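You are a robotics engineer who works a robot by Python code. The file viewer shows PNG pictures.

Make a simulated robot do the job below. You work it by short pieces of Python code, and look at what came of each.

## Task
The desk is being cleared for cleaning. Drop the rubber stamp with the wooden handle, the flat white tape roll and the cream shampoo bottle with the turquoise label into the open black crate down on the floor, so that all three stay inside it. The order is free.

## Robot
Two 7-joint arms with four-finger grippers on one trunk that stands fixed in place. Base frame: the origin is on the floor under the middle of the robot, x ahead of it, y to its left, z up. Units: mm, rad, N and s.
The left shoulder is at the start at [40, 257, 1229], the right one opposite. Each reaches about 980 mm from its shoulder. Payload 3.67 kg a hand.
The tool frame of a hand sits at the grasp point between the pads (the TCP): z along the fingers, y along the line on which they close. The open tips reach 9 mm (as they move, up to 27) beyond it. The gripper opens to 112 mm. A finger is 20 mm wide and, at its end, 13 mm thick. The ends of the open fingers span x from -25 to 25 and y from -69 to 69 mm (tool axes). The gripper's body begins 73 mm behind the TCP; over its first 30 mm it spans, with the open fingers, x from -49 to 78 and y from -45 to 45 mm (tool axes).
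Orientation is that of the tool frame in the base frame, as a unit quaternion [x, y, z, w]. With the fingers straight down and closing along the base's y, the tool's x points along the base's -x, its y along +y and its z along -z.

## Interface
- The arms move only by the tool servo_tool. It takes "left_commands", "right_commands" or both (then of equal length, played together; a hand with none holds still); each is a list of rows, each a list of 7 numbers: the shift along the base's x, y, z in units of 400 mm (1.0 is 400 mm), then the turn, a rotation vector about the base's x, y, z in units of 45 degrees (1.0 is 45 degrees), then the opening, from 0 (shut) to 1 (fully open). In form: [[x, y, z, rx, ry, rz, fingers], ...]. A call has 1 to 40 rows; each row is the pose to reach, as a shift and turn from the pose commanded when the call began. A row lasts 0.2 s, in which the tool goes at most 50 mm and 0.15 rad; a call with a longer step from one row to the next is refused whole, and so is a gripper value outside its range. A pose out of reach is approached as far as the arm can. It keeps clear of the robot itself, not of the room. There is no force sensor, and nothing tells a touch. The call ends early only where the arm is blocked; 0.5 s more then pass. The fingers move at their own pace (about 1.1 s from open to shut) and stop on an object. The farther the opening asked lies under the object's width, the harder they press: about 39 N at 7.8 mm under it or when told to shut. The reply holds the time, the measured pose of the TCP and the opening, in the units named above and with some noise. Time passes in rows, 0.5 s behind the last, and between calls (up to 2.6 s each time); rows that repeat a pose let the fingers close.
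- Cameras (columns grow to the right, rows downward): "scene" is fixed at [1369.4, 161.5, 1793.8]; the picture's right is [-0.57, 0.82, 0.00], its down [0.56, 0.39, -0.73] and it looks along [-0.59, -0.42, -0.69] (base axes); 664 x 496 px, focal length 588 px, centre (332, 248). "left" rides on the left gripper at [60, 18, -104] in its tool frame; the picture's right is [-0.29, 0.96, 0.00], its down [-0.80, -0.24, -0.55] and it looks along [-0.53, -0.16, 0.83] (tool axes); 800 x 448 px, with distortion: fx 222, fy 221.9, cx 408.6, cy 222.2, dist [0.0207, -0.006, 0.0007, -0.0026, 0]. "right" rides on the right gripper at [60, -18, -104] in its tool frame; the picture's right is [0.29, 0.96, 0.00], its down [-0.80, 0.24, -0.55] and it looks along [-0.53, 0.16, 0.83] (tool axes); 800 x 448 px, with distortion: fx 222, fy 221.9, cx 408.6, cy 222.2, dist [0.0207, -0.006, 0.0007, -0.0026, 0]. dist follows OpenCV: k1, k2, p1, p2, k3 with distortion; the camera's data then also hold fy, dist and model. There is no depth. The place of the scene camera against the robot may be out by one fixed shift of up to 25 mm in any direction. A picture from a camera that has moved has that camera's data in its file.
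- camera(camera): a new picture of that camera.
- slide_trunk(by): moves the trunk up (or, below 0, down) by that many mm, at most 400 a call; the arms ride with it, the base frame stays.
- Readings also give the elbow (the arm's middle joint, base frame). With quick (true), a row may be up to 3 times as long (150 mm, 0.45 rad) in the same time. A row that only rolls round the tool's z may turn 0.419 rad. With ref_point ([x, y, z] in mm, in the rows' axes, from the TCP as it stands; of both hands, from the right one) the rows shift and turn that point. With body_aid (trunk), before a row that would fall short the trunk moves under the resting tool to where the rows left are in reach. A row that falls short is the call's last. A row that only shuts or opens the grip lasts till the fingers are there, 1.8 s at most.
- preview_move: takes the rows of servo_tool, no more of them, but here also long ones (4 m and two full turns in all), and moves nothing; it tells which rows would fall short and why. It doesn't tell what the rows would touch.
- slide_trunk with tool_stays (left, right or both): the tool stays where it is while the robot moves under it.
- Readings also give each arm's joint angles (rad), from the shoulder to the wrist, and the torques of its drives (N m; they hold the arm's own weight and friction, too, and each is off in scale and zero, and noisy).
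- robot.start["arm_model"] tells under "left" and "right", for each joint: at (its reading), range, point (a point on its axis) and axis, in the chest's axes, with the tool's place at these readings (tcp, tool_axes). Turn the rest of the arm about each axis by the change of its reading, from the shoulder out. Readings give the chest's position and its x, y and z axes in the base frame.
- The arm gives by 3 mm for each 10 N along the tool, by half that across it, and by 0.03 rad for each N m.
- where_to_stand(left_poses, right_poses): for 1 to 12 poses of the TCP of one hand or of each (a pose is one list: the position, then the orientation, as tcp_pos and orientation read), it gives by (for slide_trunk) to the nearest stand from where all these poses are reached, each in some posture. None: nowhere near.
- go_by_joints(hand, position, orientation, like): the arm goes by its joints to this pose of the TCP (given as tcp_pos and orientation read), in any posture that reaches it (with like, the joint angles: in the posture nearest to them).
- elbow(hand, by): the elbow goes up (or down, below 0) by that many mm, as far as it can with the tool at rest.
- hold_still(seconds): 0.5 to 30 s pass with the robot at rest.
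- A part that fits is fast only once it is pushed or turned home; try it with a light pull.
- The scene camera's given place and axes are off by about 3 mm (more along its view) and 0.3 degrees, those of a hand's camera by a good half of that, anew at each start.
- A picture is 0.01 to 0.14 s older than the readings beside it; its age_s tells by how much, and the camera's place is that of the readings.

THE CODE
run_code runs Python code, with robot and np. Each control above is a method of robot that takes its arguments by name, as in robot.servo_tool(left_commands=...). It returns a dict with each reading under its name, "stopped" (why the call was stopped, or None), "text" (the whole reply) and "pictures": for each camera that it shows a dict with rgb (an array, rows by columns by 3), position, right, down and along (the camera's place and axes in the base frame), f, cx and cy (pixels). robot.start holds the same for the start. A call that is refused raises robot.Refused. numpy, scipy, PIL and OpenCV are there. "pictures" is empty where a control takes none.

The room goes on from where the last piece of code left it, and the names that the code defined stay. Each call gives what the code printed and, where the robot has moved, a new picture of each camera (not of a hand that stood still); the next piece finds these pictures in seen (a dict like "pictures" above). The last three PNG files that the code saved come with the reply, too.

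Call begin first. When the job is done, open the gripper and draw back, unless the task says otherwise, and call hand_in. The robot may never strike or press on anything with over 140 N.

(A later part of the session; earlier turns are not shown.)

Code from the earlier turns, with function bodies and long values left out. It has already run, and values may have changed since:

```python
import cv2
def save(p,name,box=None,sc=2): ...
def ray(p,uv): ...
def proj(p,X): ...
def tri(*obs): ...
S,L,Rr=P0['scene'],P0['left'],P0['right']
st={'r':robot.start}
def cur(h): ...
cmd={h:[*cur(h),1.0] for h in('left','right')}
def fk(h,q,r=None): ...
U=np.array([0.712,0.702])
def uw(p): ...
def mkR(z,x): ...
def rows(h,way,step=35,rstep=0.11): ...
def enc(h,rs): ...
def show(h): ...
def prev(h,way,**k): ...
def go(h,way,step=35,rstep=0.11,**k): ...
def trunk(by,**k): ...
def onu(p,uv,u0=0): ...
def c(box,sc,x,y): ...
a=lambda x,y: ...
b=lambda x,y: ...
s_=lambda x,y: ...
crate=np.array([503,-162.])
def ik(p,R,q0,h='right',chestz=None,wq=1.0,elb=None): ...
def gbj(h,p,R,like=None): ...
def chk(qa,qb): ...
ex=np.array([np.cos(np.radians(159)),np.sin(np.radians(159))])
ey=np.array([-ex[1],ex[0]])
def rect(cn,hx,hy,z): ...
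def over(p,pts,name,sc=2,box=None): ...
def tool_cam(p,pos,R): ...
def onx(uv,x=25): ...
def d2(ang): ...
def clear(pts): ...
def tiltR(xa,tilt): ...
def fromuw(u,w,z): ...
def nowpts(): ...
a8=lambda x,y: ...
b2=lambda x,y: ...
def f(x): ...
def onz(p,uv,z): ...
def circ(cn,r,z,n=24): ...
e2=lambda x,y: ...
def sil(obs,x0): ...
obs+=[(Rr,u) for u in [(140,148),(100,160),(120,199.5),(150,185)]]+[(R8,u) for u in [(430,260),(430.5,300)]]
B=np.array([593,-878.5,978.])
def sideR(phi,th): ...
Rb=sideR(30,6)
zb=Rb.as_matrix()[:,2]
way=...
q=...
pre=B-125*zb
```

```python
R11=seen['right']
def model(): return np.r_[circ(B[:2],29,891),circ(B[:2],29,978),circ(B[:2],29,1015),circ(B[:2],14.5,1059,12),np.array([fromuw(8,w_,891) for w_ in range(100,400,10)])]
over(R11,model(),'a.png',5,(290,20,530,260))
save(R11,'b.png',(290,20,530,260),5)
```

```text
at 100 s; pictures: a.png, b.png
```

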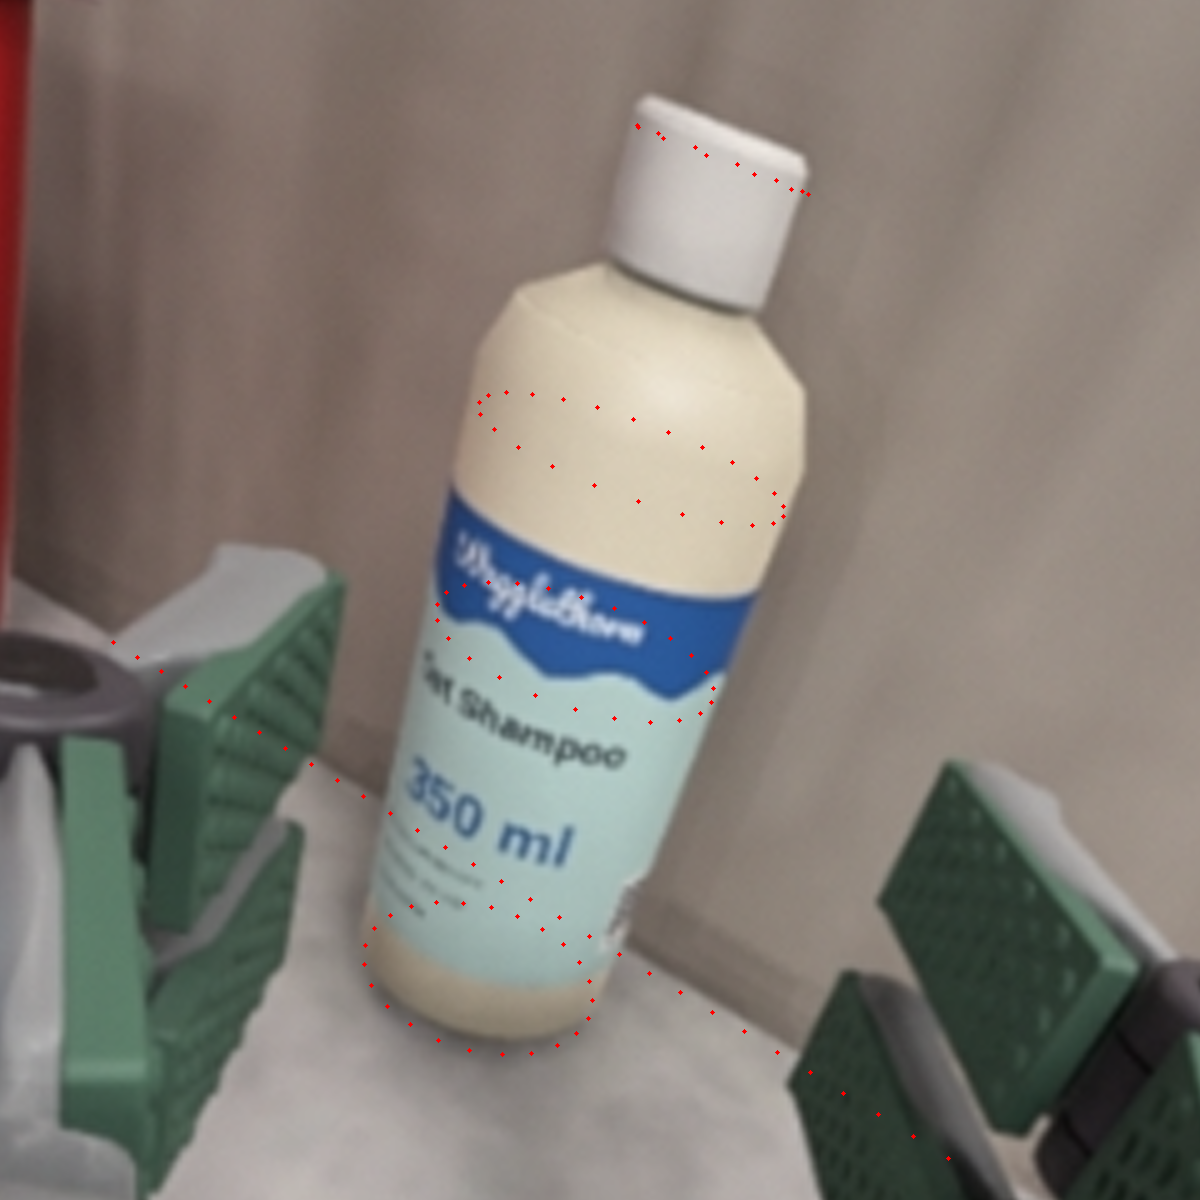

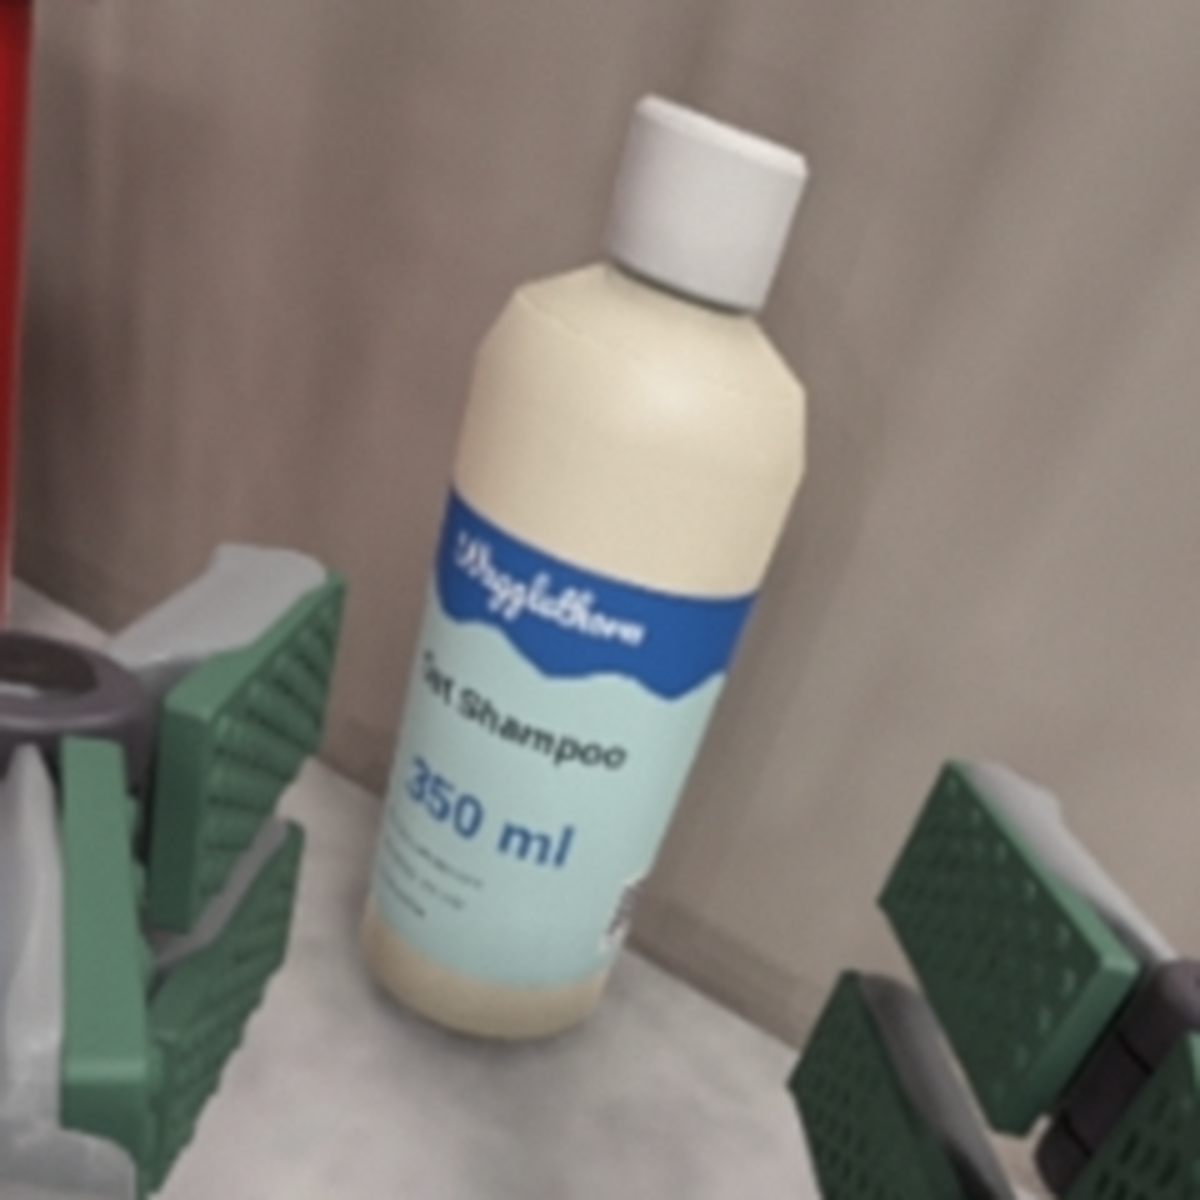

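```python
e11=lambda x,y:c((290,20),5,x,y)
obs2=obs[:8]+[(R11,e11(*q)) for q in [(475,360),(452,485),(420,640),(385,810),(365,920),(803,470),(760,595),(700,740),(655,860),(605,985)]]
x,res=sil(obs2,[592,-880,30]);print(x,res,uw([[x[0],x[1],0]]))
B=np.array([x[0],x[1],975.])
Rb=sideR(28,4);zb=Rb.as_matrix()[:,2];yb=Rb.as_matrix()[:,1];print(yb,yb[:2]@U)
prev('right',[(B-60*zb,Rb,0.65),(B-12*zb,Rb,None)])
go('right',[(B-100*zb,Rb,0.65),(B-55*zb,Rb,None),(None,None,None),(None,None,None)],step=15)
R12=robot.camera(camera='right')['pictures']['right']
over(R12,np.r_[circ(B[:2],x[2],891),circ(B[:2],x[2],978),circ(B[:2],x[2],1015)],'a.png',4,(270,10,570,310))
```

```text
[ 593.1 -879.8   30.3] [ 0.1 -0.4 -0.3  0.1 -1.6  0.9 -0.1 -0.3  0.5  0.2  0.3  0.4 -0.2 -0.5
  0.5 -0.   0.4  0.2] [[ 44.9 220.9   0. ]]
[-9.54213201e-01  2.99127341e-01  1.11022302e-16] -0.4694124056418447
4 rows: every row is in reach
right tcp [ 611.1 -827.   978.1] err [ 1.6  0.4 -0.7] rot err 0.3 open 72.6 elbow [291.0, -496.7, 1033.5] q [1.325, 0.843, -1.3, 0.642, -0.091, -1.655, -1.484] chest z 1088.8 stopped None
at 103 s; pictures: scene, right, a.png
```

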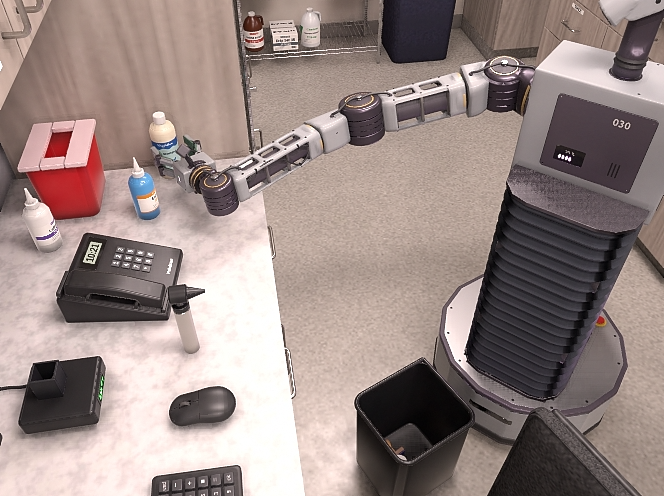

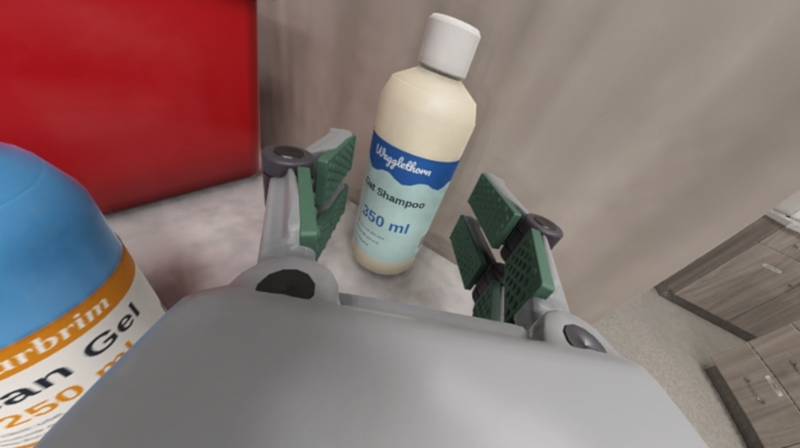

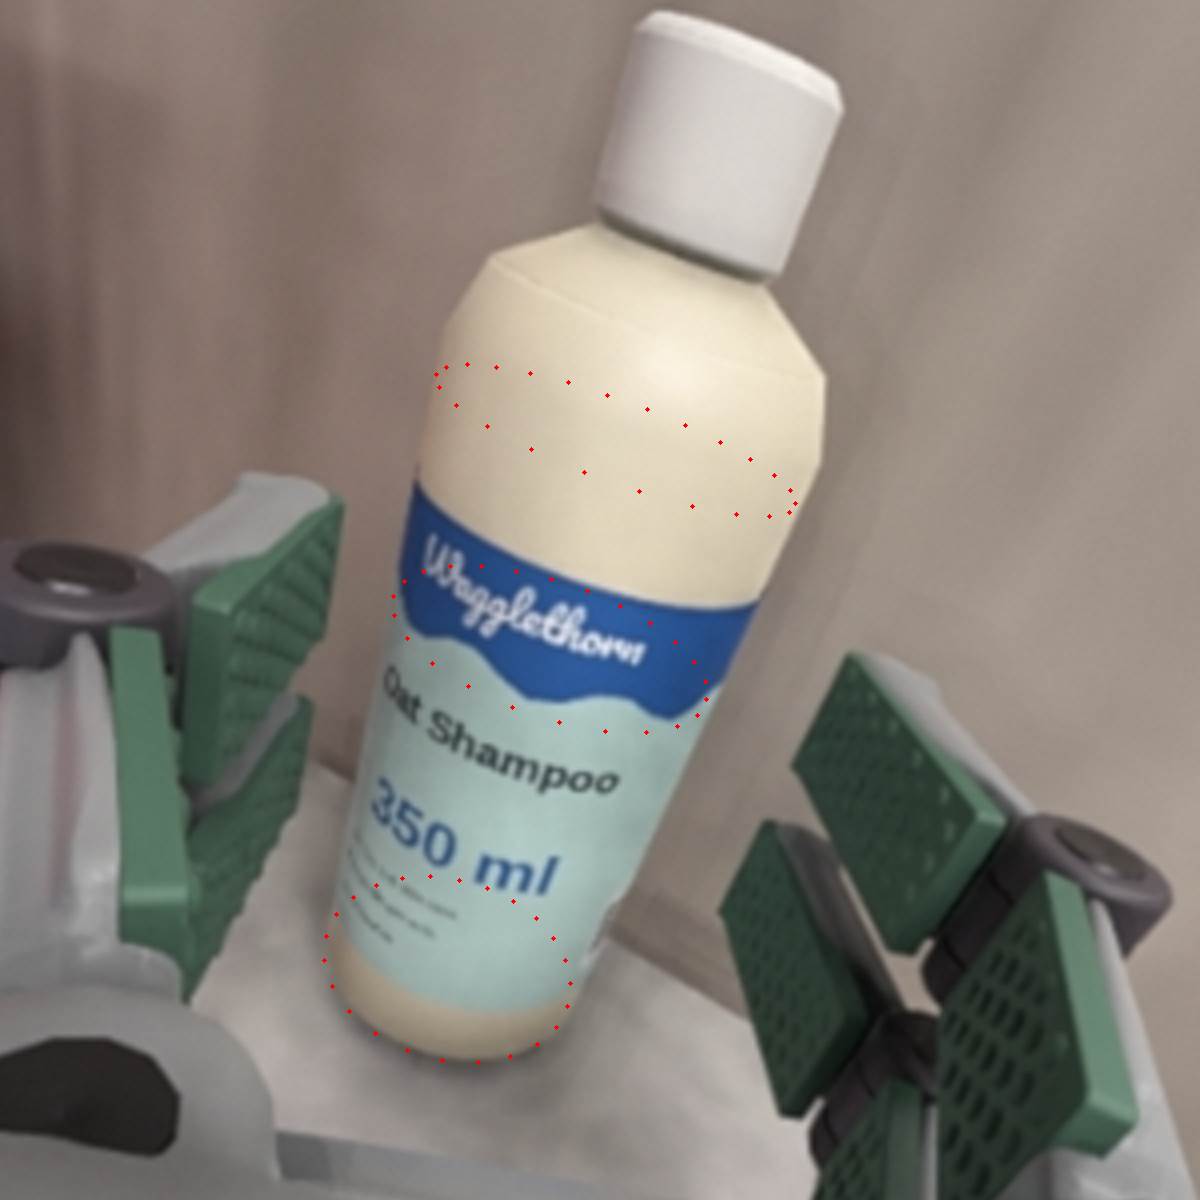

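```python
t0=st['r']['right_joint torques']
go('right',[(B-13*zb,Rb,None),(None,None,None),(None,None,None)],step=7)
print(t0,st['r']['right_joint torques'])
R13=robot.camera(camera='right')['pictures']['right']
over(R13,np.r_[circ(B[:2],x[2],891),circ(B[:2],x[2],978),circ(B[:2],x[2],1015)],'a.png',4,(270,10,570,310))
save(robot.camera(camera='scene')['pictures']['scene'],'b.png',(110,100,250,230),7)
```

```text
right tcp [ 597.7 -866.7  975.1] err [ 0.7  0.7 -0.8] rot err 0.35 open 72.6 elbow [297.3, -494.5, 1034.9] q [1.333, 0.822, -1.293, 0.497, -0.101, -1.532, -1.478] chest z 1088.8 stopped None
[34.72, 4.78, 4.53, -0.19, -1.36, -0.22, -0.14] [34.05, 5.31, 3.14, 0.58, -1.38, -0.23, -0.15]
at 104 s; pictures: scene, right, a.png, b.png
```

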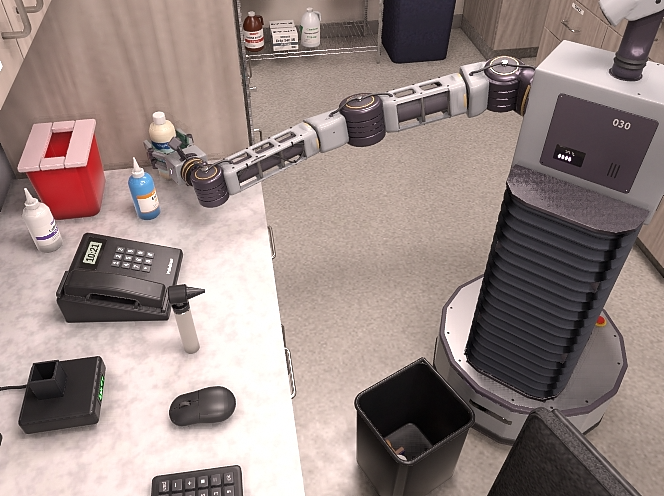

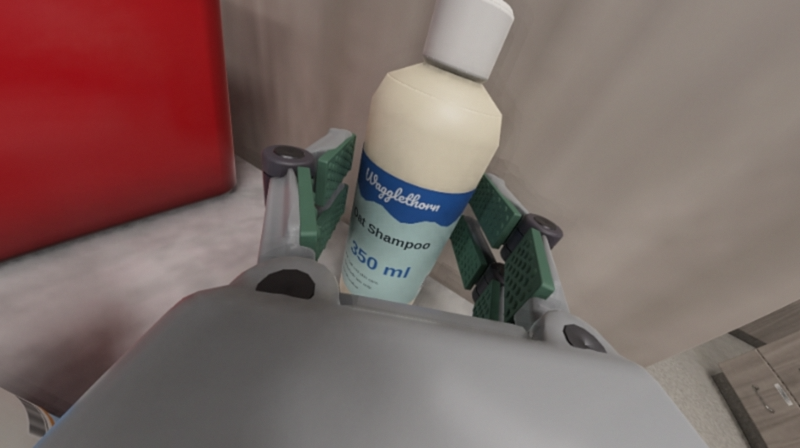

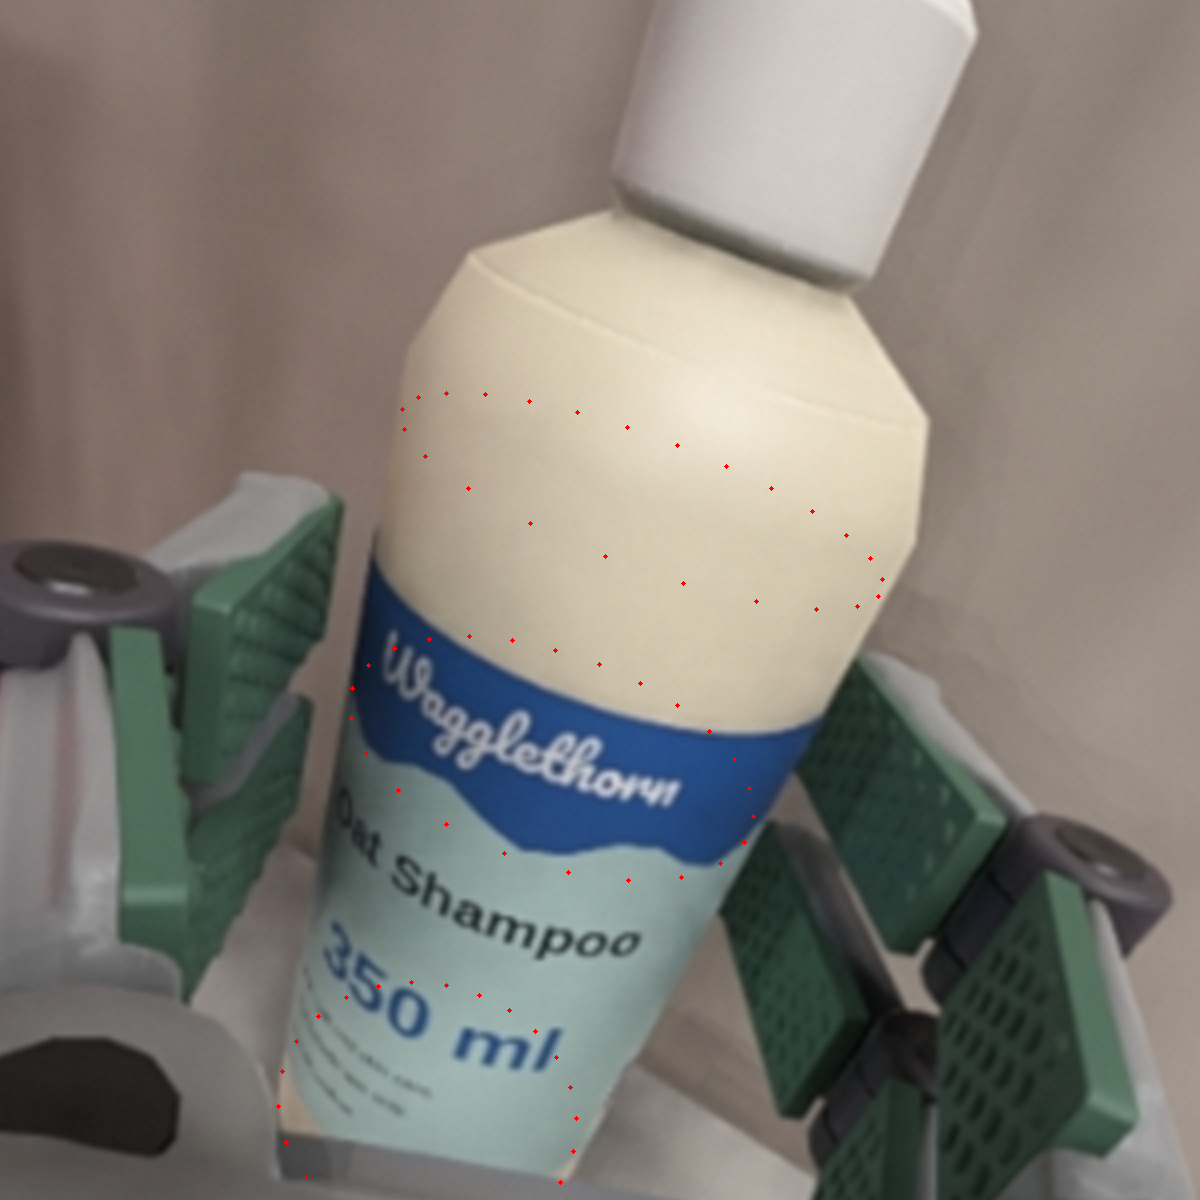

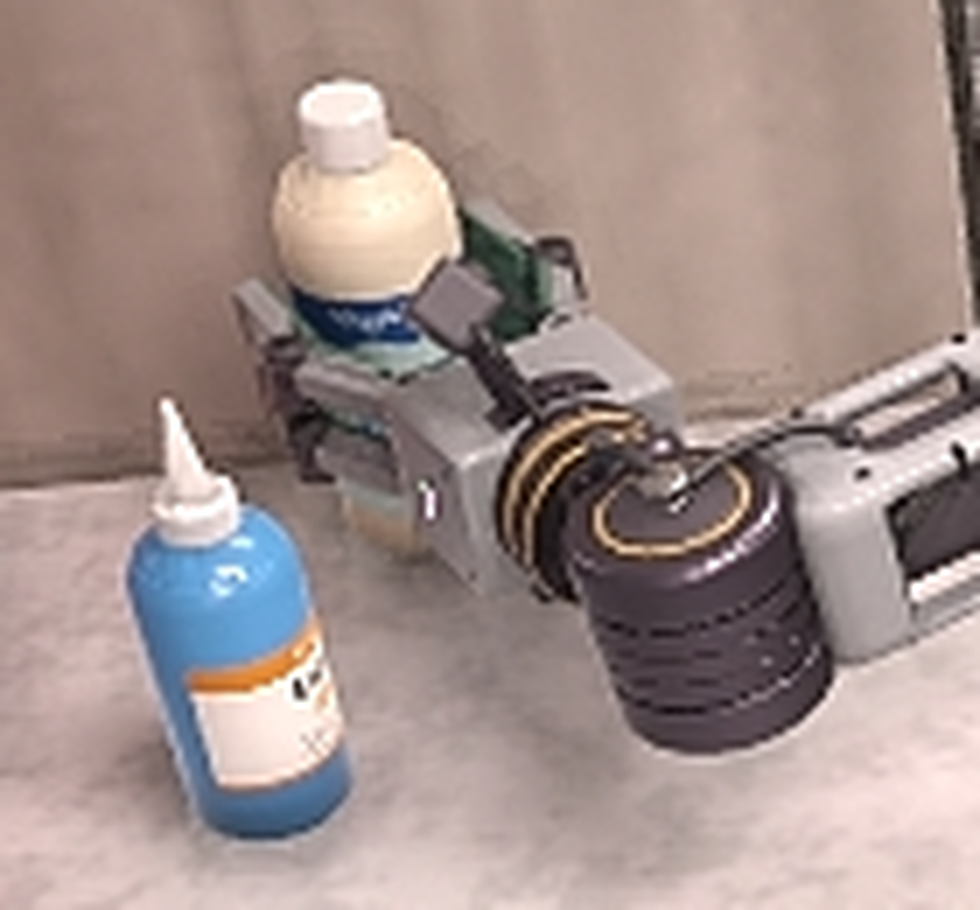

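```python
go('right',[(None,None,0.0),(None,None,0.0)])
R14=robot.camera(camera='right')['pictures']['right'];save(R14,'a.png',(270,0,570,310),3)
if 54<st['r']['right_opening']<64:
    p0=cmd['right'][0]
    go('right',[(p0+[0,0,15]-3*zb,None,None),(p0+[0,0,18]-55*zb,None,None)],step=8)
    print(st['r']['right_joint torques'])
```

```text
right tcp [ 597.7 -866.8  974.7] err [ 0.7  0.6 -1.2] rot err 0.33 open 59.5 elbow [299.5, -492.3, 1037.5] q [1.333, 0.824, -1.293, 0.499, -0.103, -1.534, -1.478] chest z 1088.7 stopped None
right tcp [ 612.9 -813.9  997.4] err [-0.5  1.2 -0.3] rot err 0.51 open 59.5 elbow [290.4, -502.6, 1041.9] q [1.339, 0.853, -1.278, 0.696, -0.112, -1.7, -1.518] chest z 1088.7 stopped None
[39.01, 4.71, 5.15, 0.85, -2.08, -0.11, -0.11]
at 109 s; pictures: scene, right, a.png
```

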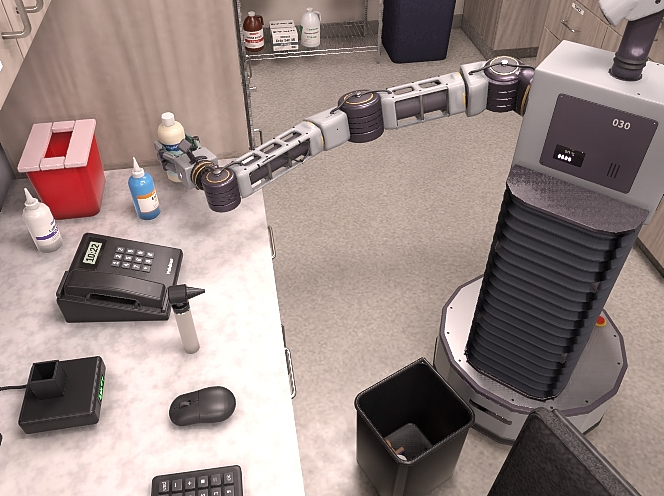

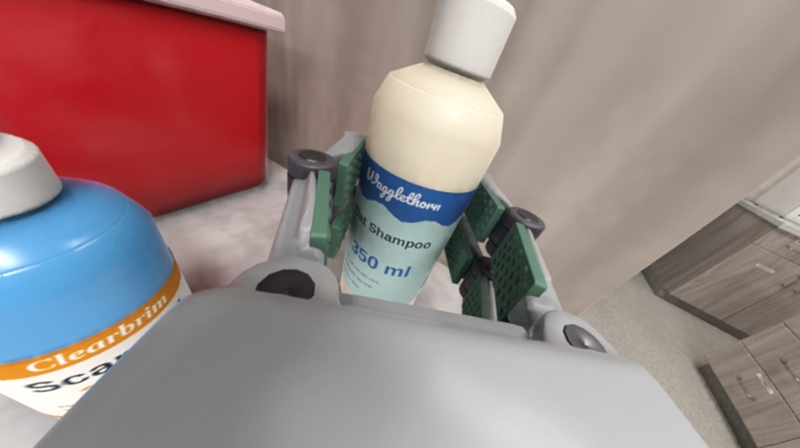

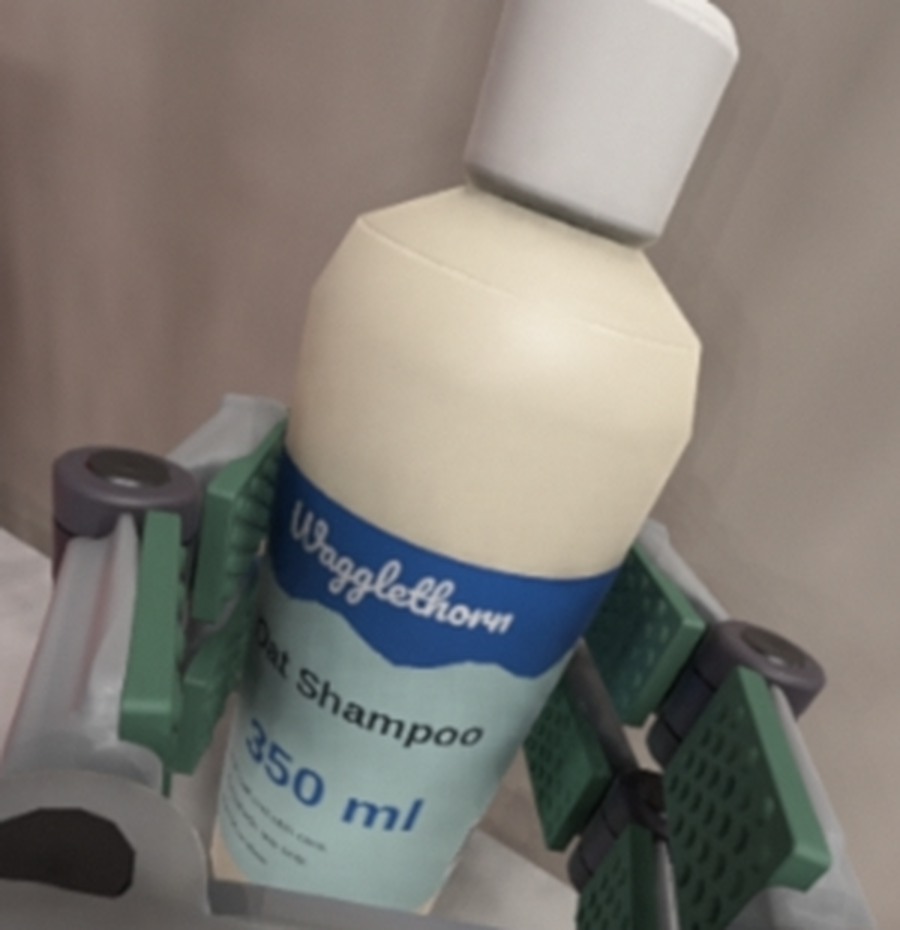

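```python
R15=seen['right']
if go('right',[(p0+[0,0,30]-110*zb,None,None),(fromuw(170,110,1030),sideR(45,6),None)],step=15,rstep=0.06):
    trunk(200)
    way=[(fromuw(290,90,1180),sideR(85,15),None),(fromuw(330,-60,1080),sideR(110,60),None)]
    r=prev('right',way)
    if 'every row' in r['text']: go('right',way,step=22,rstep=0.07)
```

```text
right tcp [ 604.2 -711.9 1028.6] err [-0.1  1.1 -1.4] rot err 0.32 open 59.5 elbow [208.6, -563.1, 1049.1] q [1.302, 1.145, -1.288, 1.426, -0.016, -1.848, -1.559] chest z 1087.6 stopped None
trunk [5.5, -1.1, 1285.1] None [-410.0, 104.0]
16 rows: every row is in reach
right tcp [ 597.3 -479.7 1079.8] err [-1.5 -0.1 -0.2] rot err 0.25 open 59.5 elbow [126.1, -598.0, 1269.6] q [1.234, 1.4, -1.239, 1.92, 1.075, -1.295, -2.128] chest z 1287.4 stopped None
at 120 s; pictures: scene, right, left
```

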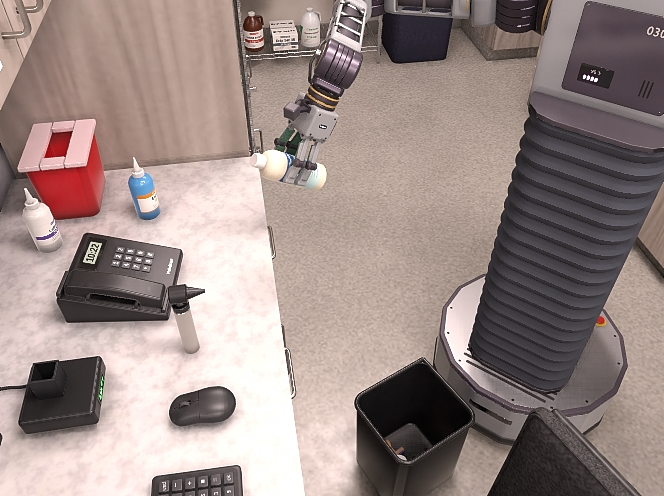

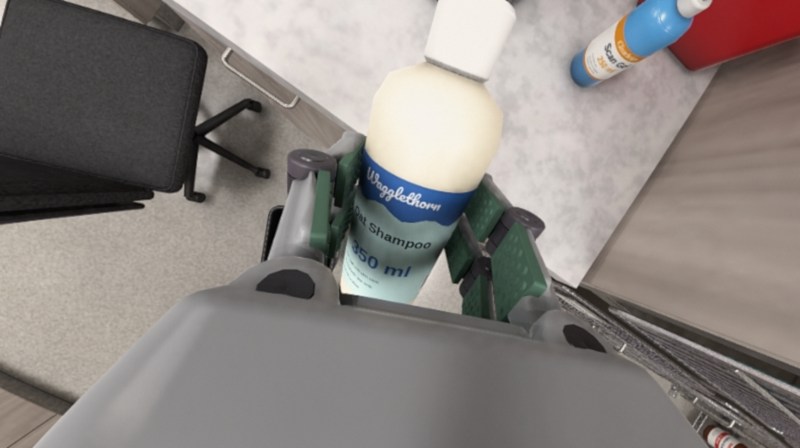

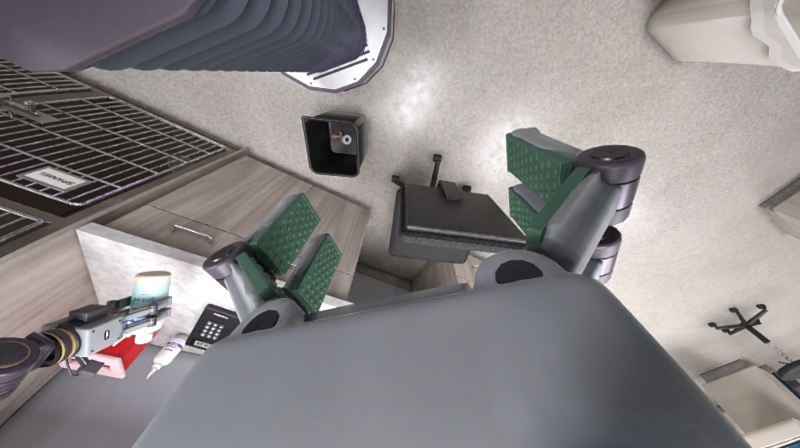

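```python
Rc2=mkR((0,0,-1),d2(339))
xy=crate+ex*2-ey*20
way=[((*xy,950),Rc2,None)]
r=prev('right',way)
if 'every row' in r['text'] and go('right',way,step=22,rstep=0.07):
    trunk(-400);show('right')
    prev('right',[((*xy,420),Rc2,None),((*xy,110),Rc2,None)])
    go('right',[((*xy,410),Rc2,None)],step=22)
```

```text
11 rows: every row is in reach
right tcp [ 508.  -139.5  949.8] err [-0.3  3.1 -0.2] rot err 0.33 open 59.5 elbow [290.7, -478.9, 1182.2] q [1.133, 0.777, -1.351, 1.899, 1.248, -1.581, -1.684] chest z 1289.9 stopped None
trunk [3.8, 0.4, 890.0] None [-10.0, 504.0]
right tcp [ 507.4 -142.2  552.2] err [0. 0. 0.] rot err 0.0 open 59.5 elbow [291.0, -481.1, 780.6] q [1.148, 0.778, -1.363, 1.897, 1.257, -1.576, -1.684] chest z 890.0 stopped None
13 rows: every row is in reach
right tcp [ 507.1 -142.2  409. ] err [-1.2  0.4 -1. ] rot err 0.31 open 59.5 elbow [280.7, -460.1, 731.6] q [0.979, 0.707, -1.464, 1.71, 1.079, -1.354, -1.747] chest z 890.0 stopped None
at 132 s; pictures: scene, right, left
```

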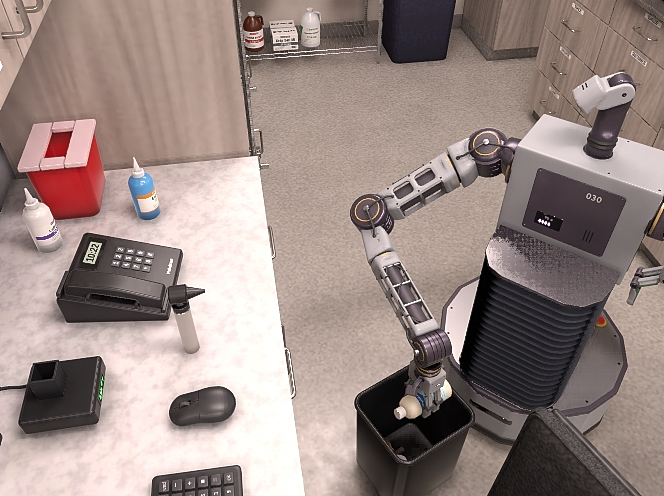

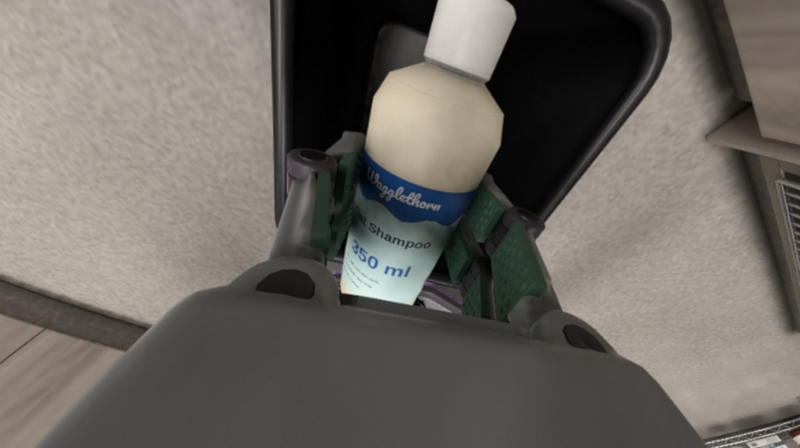

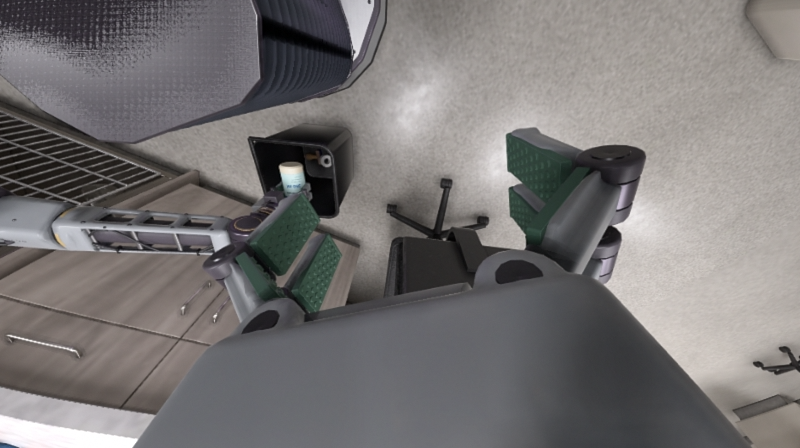

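```python
t0=st['r']['right_joint torques']
go('right',[((*xy,250),Rc2,None),((*xy,112),Rc2,None),(None,None,None)],step=18)
print(t0,st['r']['right_joint torques'])
save(robot.camera(camera='scene')['pictures']['scene'],'a.png',(330,300,530,496),4)
```

```text
right tcp [ 509.1 -141.   111.9] err [ 0.8  1.6 -0.1] rot err 0.31 open 59.5 elbow [264.4, -285.0, 620.2] q [0.688, 0.176, -1.536, 0.627, 1.061, -0.813, -2.14] chest z 890.1 stopped None
[31.02, 0.91, 9.92, 3.77, -0.19, 0.03, -0.06] [31.24, -2.95, 3.85, 2.01, -0.04, -0.08, -0.14]
at 136 s; pictures: scene, right, a.png
```

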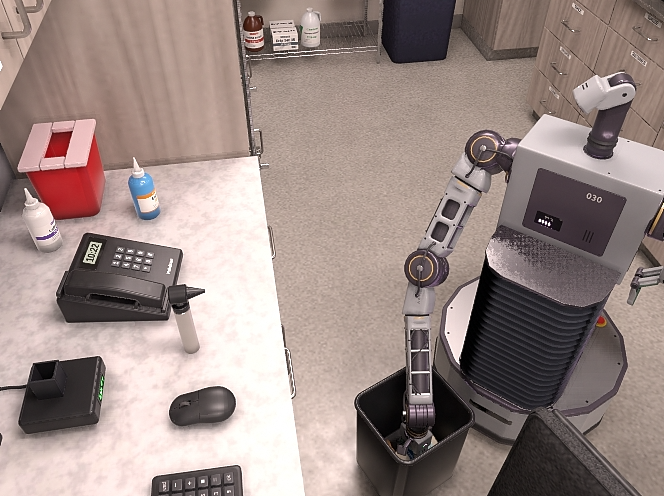

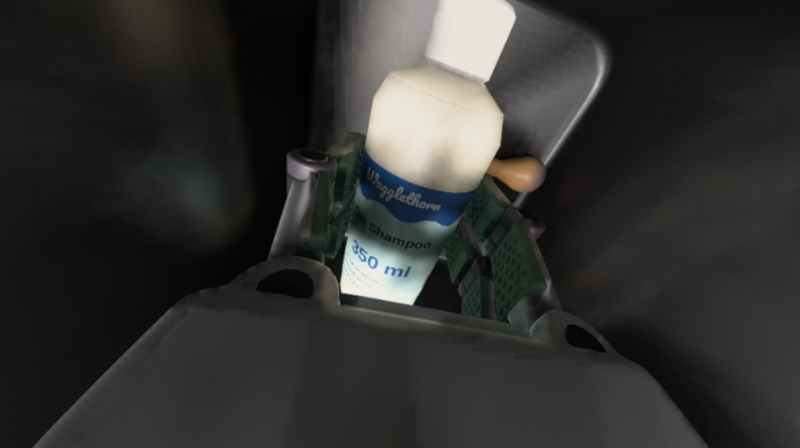

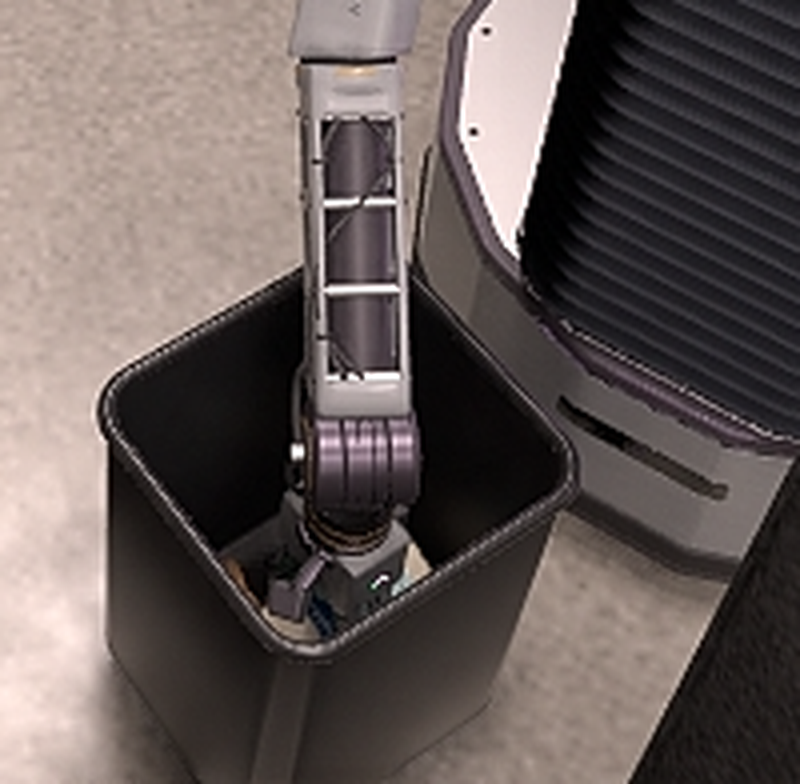

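```python
go('right',[(None,None,0.72),(None,None,None),(None,None,None),(None,None,None)])
save(robot.camera(camera='right')['pictures']['right'],'a.png',None,1)
go('right',[((*xy,430),Rc2,None)],step=25)
```

```text
right tcp [ 510.4 -140.9  111. ] err [ 2.1  1.7 -1. ] rot err 0.29 open 80.5 elbow [264.2, -283.1, 621.1] q [0.688, 0.173, -1.534, 0.62, 1.063, -0.815, -2.145] chest z 890.1 stopped None
right tcp [ 509.3 -141.   429.4] err [ 1.   1.6 -0.6] rot err 0.31 open 80.5 elbow [281.6, -461.8, 738.2] q [1.004, 0.719, -1.452, 1.744, 1.101, -1.388, -1.738] chest z 887.5 stopped None
at 141 s; pictures: scene, right, a.png
```

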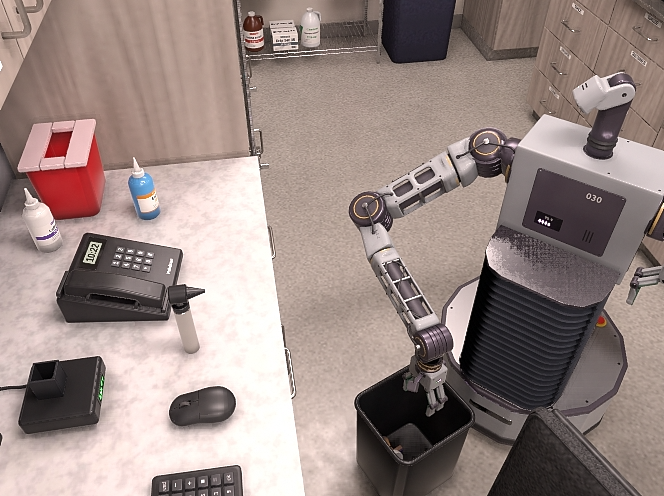

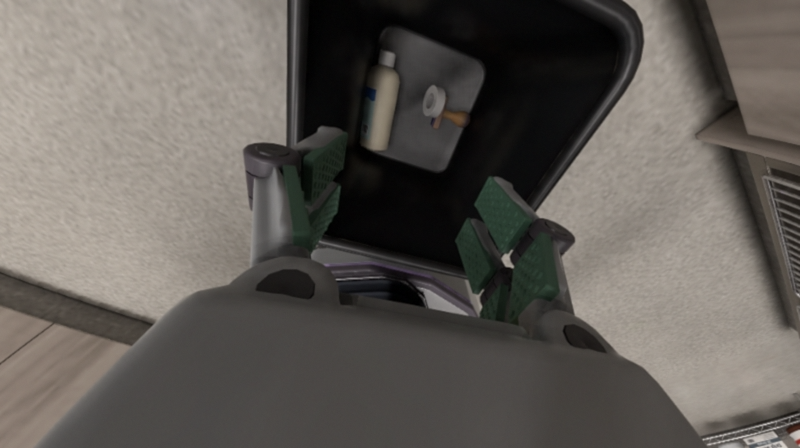

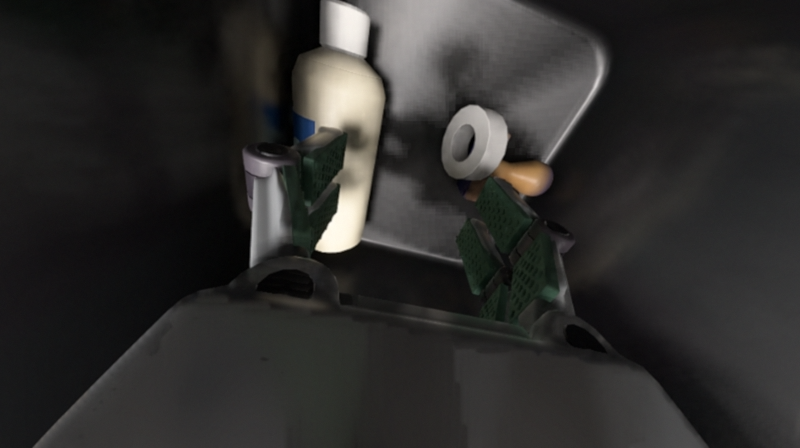

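```python
go('right',[((505,-200,620),Rc2,1.0)],step=35)
trunk(340)
robot.hold_still(seconds=2)
Sf=robot.camera(camera='scene')['pictures']['scene'];Rf=robot.camera(camera='right')['pictures']['right']
d=np.abs(cv2.GaussianBlur(Sf['rgb'],(3,3),0).astype(int)-cv2.GaussianBlur(S['rgb'],(3,3),0).astype(int)).max(2)
save(np.clip(d*3,0,255).astype(np.uint8),'a.png',None,1.5)
save(Rf,'b.png',(350,10,520,170),5)
```

```text
right tcp [ 505.7 -198.1  619.6] err [ 0.7  1.9 -0.4] rot err 0.29 open 112.0 elbow [261.9, -519.5, 815.4] q [1.229, 0.932, -1.293, 1.981, 1.382, -1.648, -1.768] chest z 887.1 stopped None
trunk [5.0, -0.1, 1226.3] None [-350.0, 164.0]
at 150 s; pictures: scene, right, left, a.png, b.png
```

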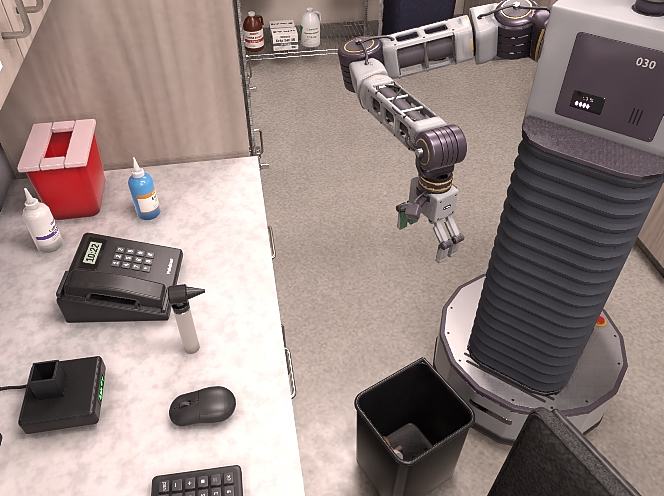

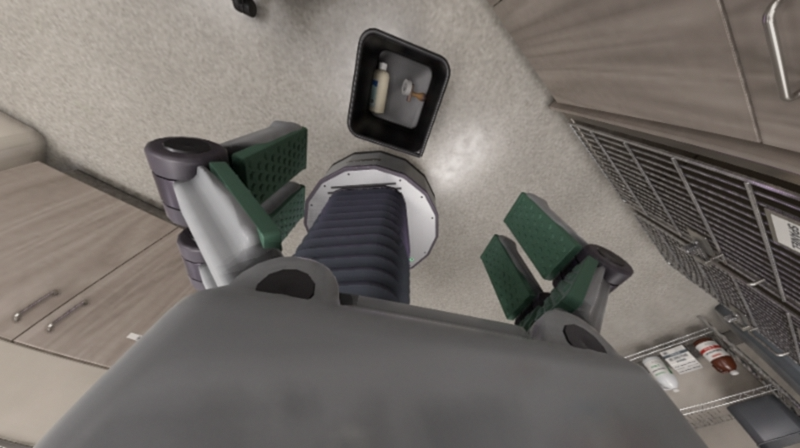

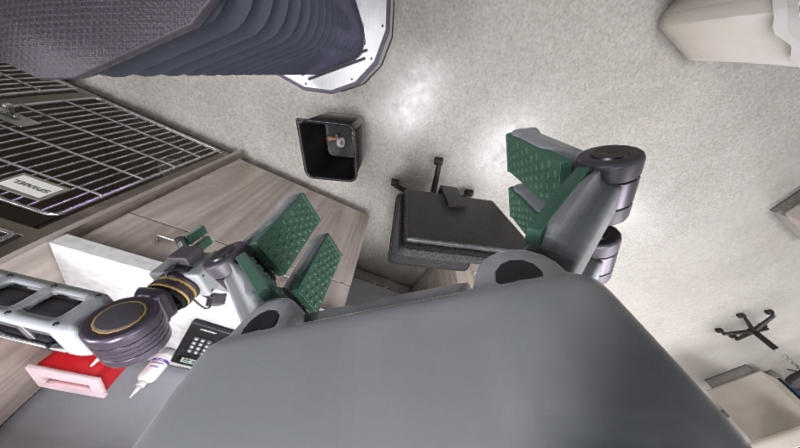

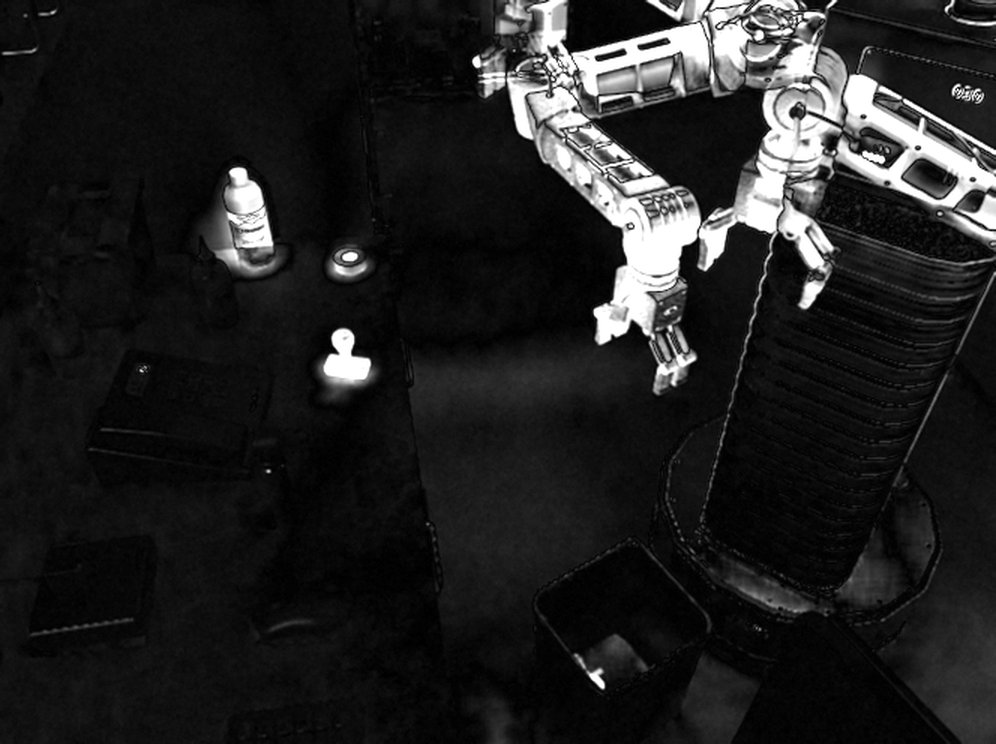

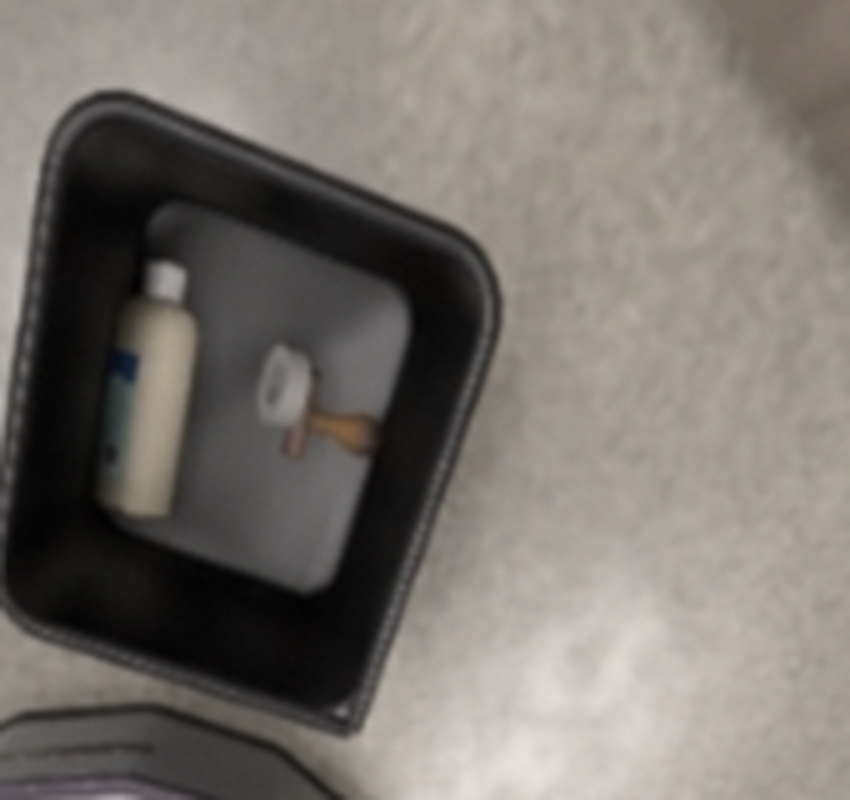

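Request:
hand_in()

```text
Handed in.
```

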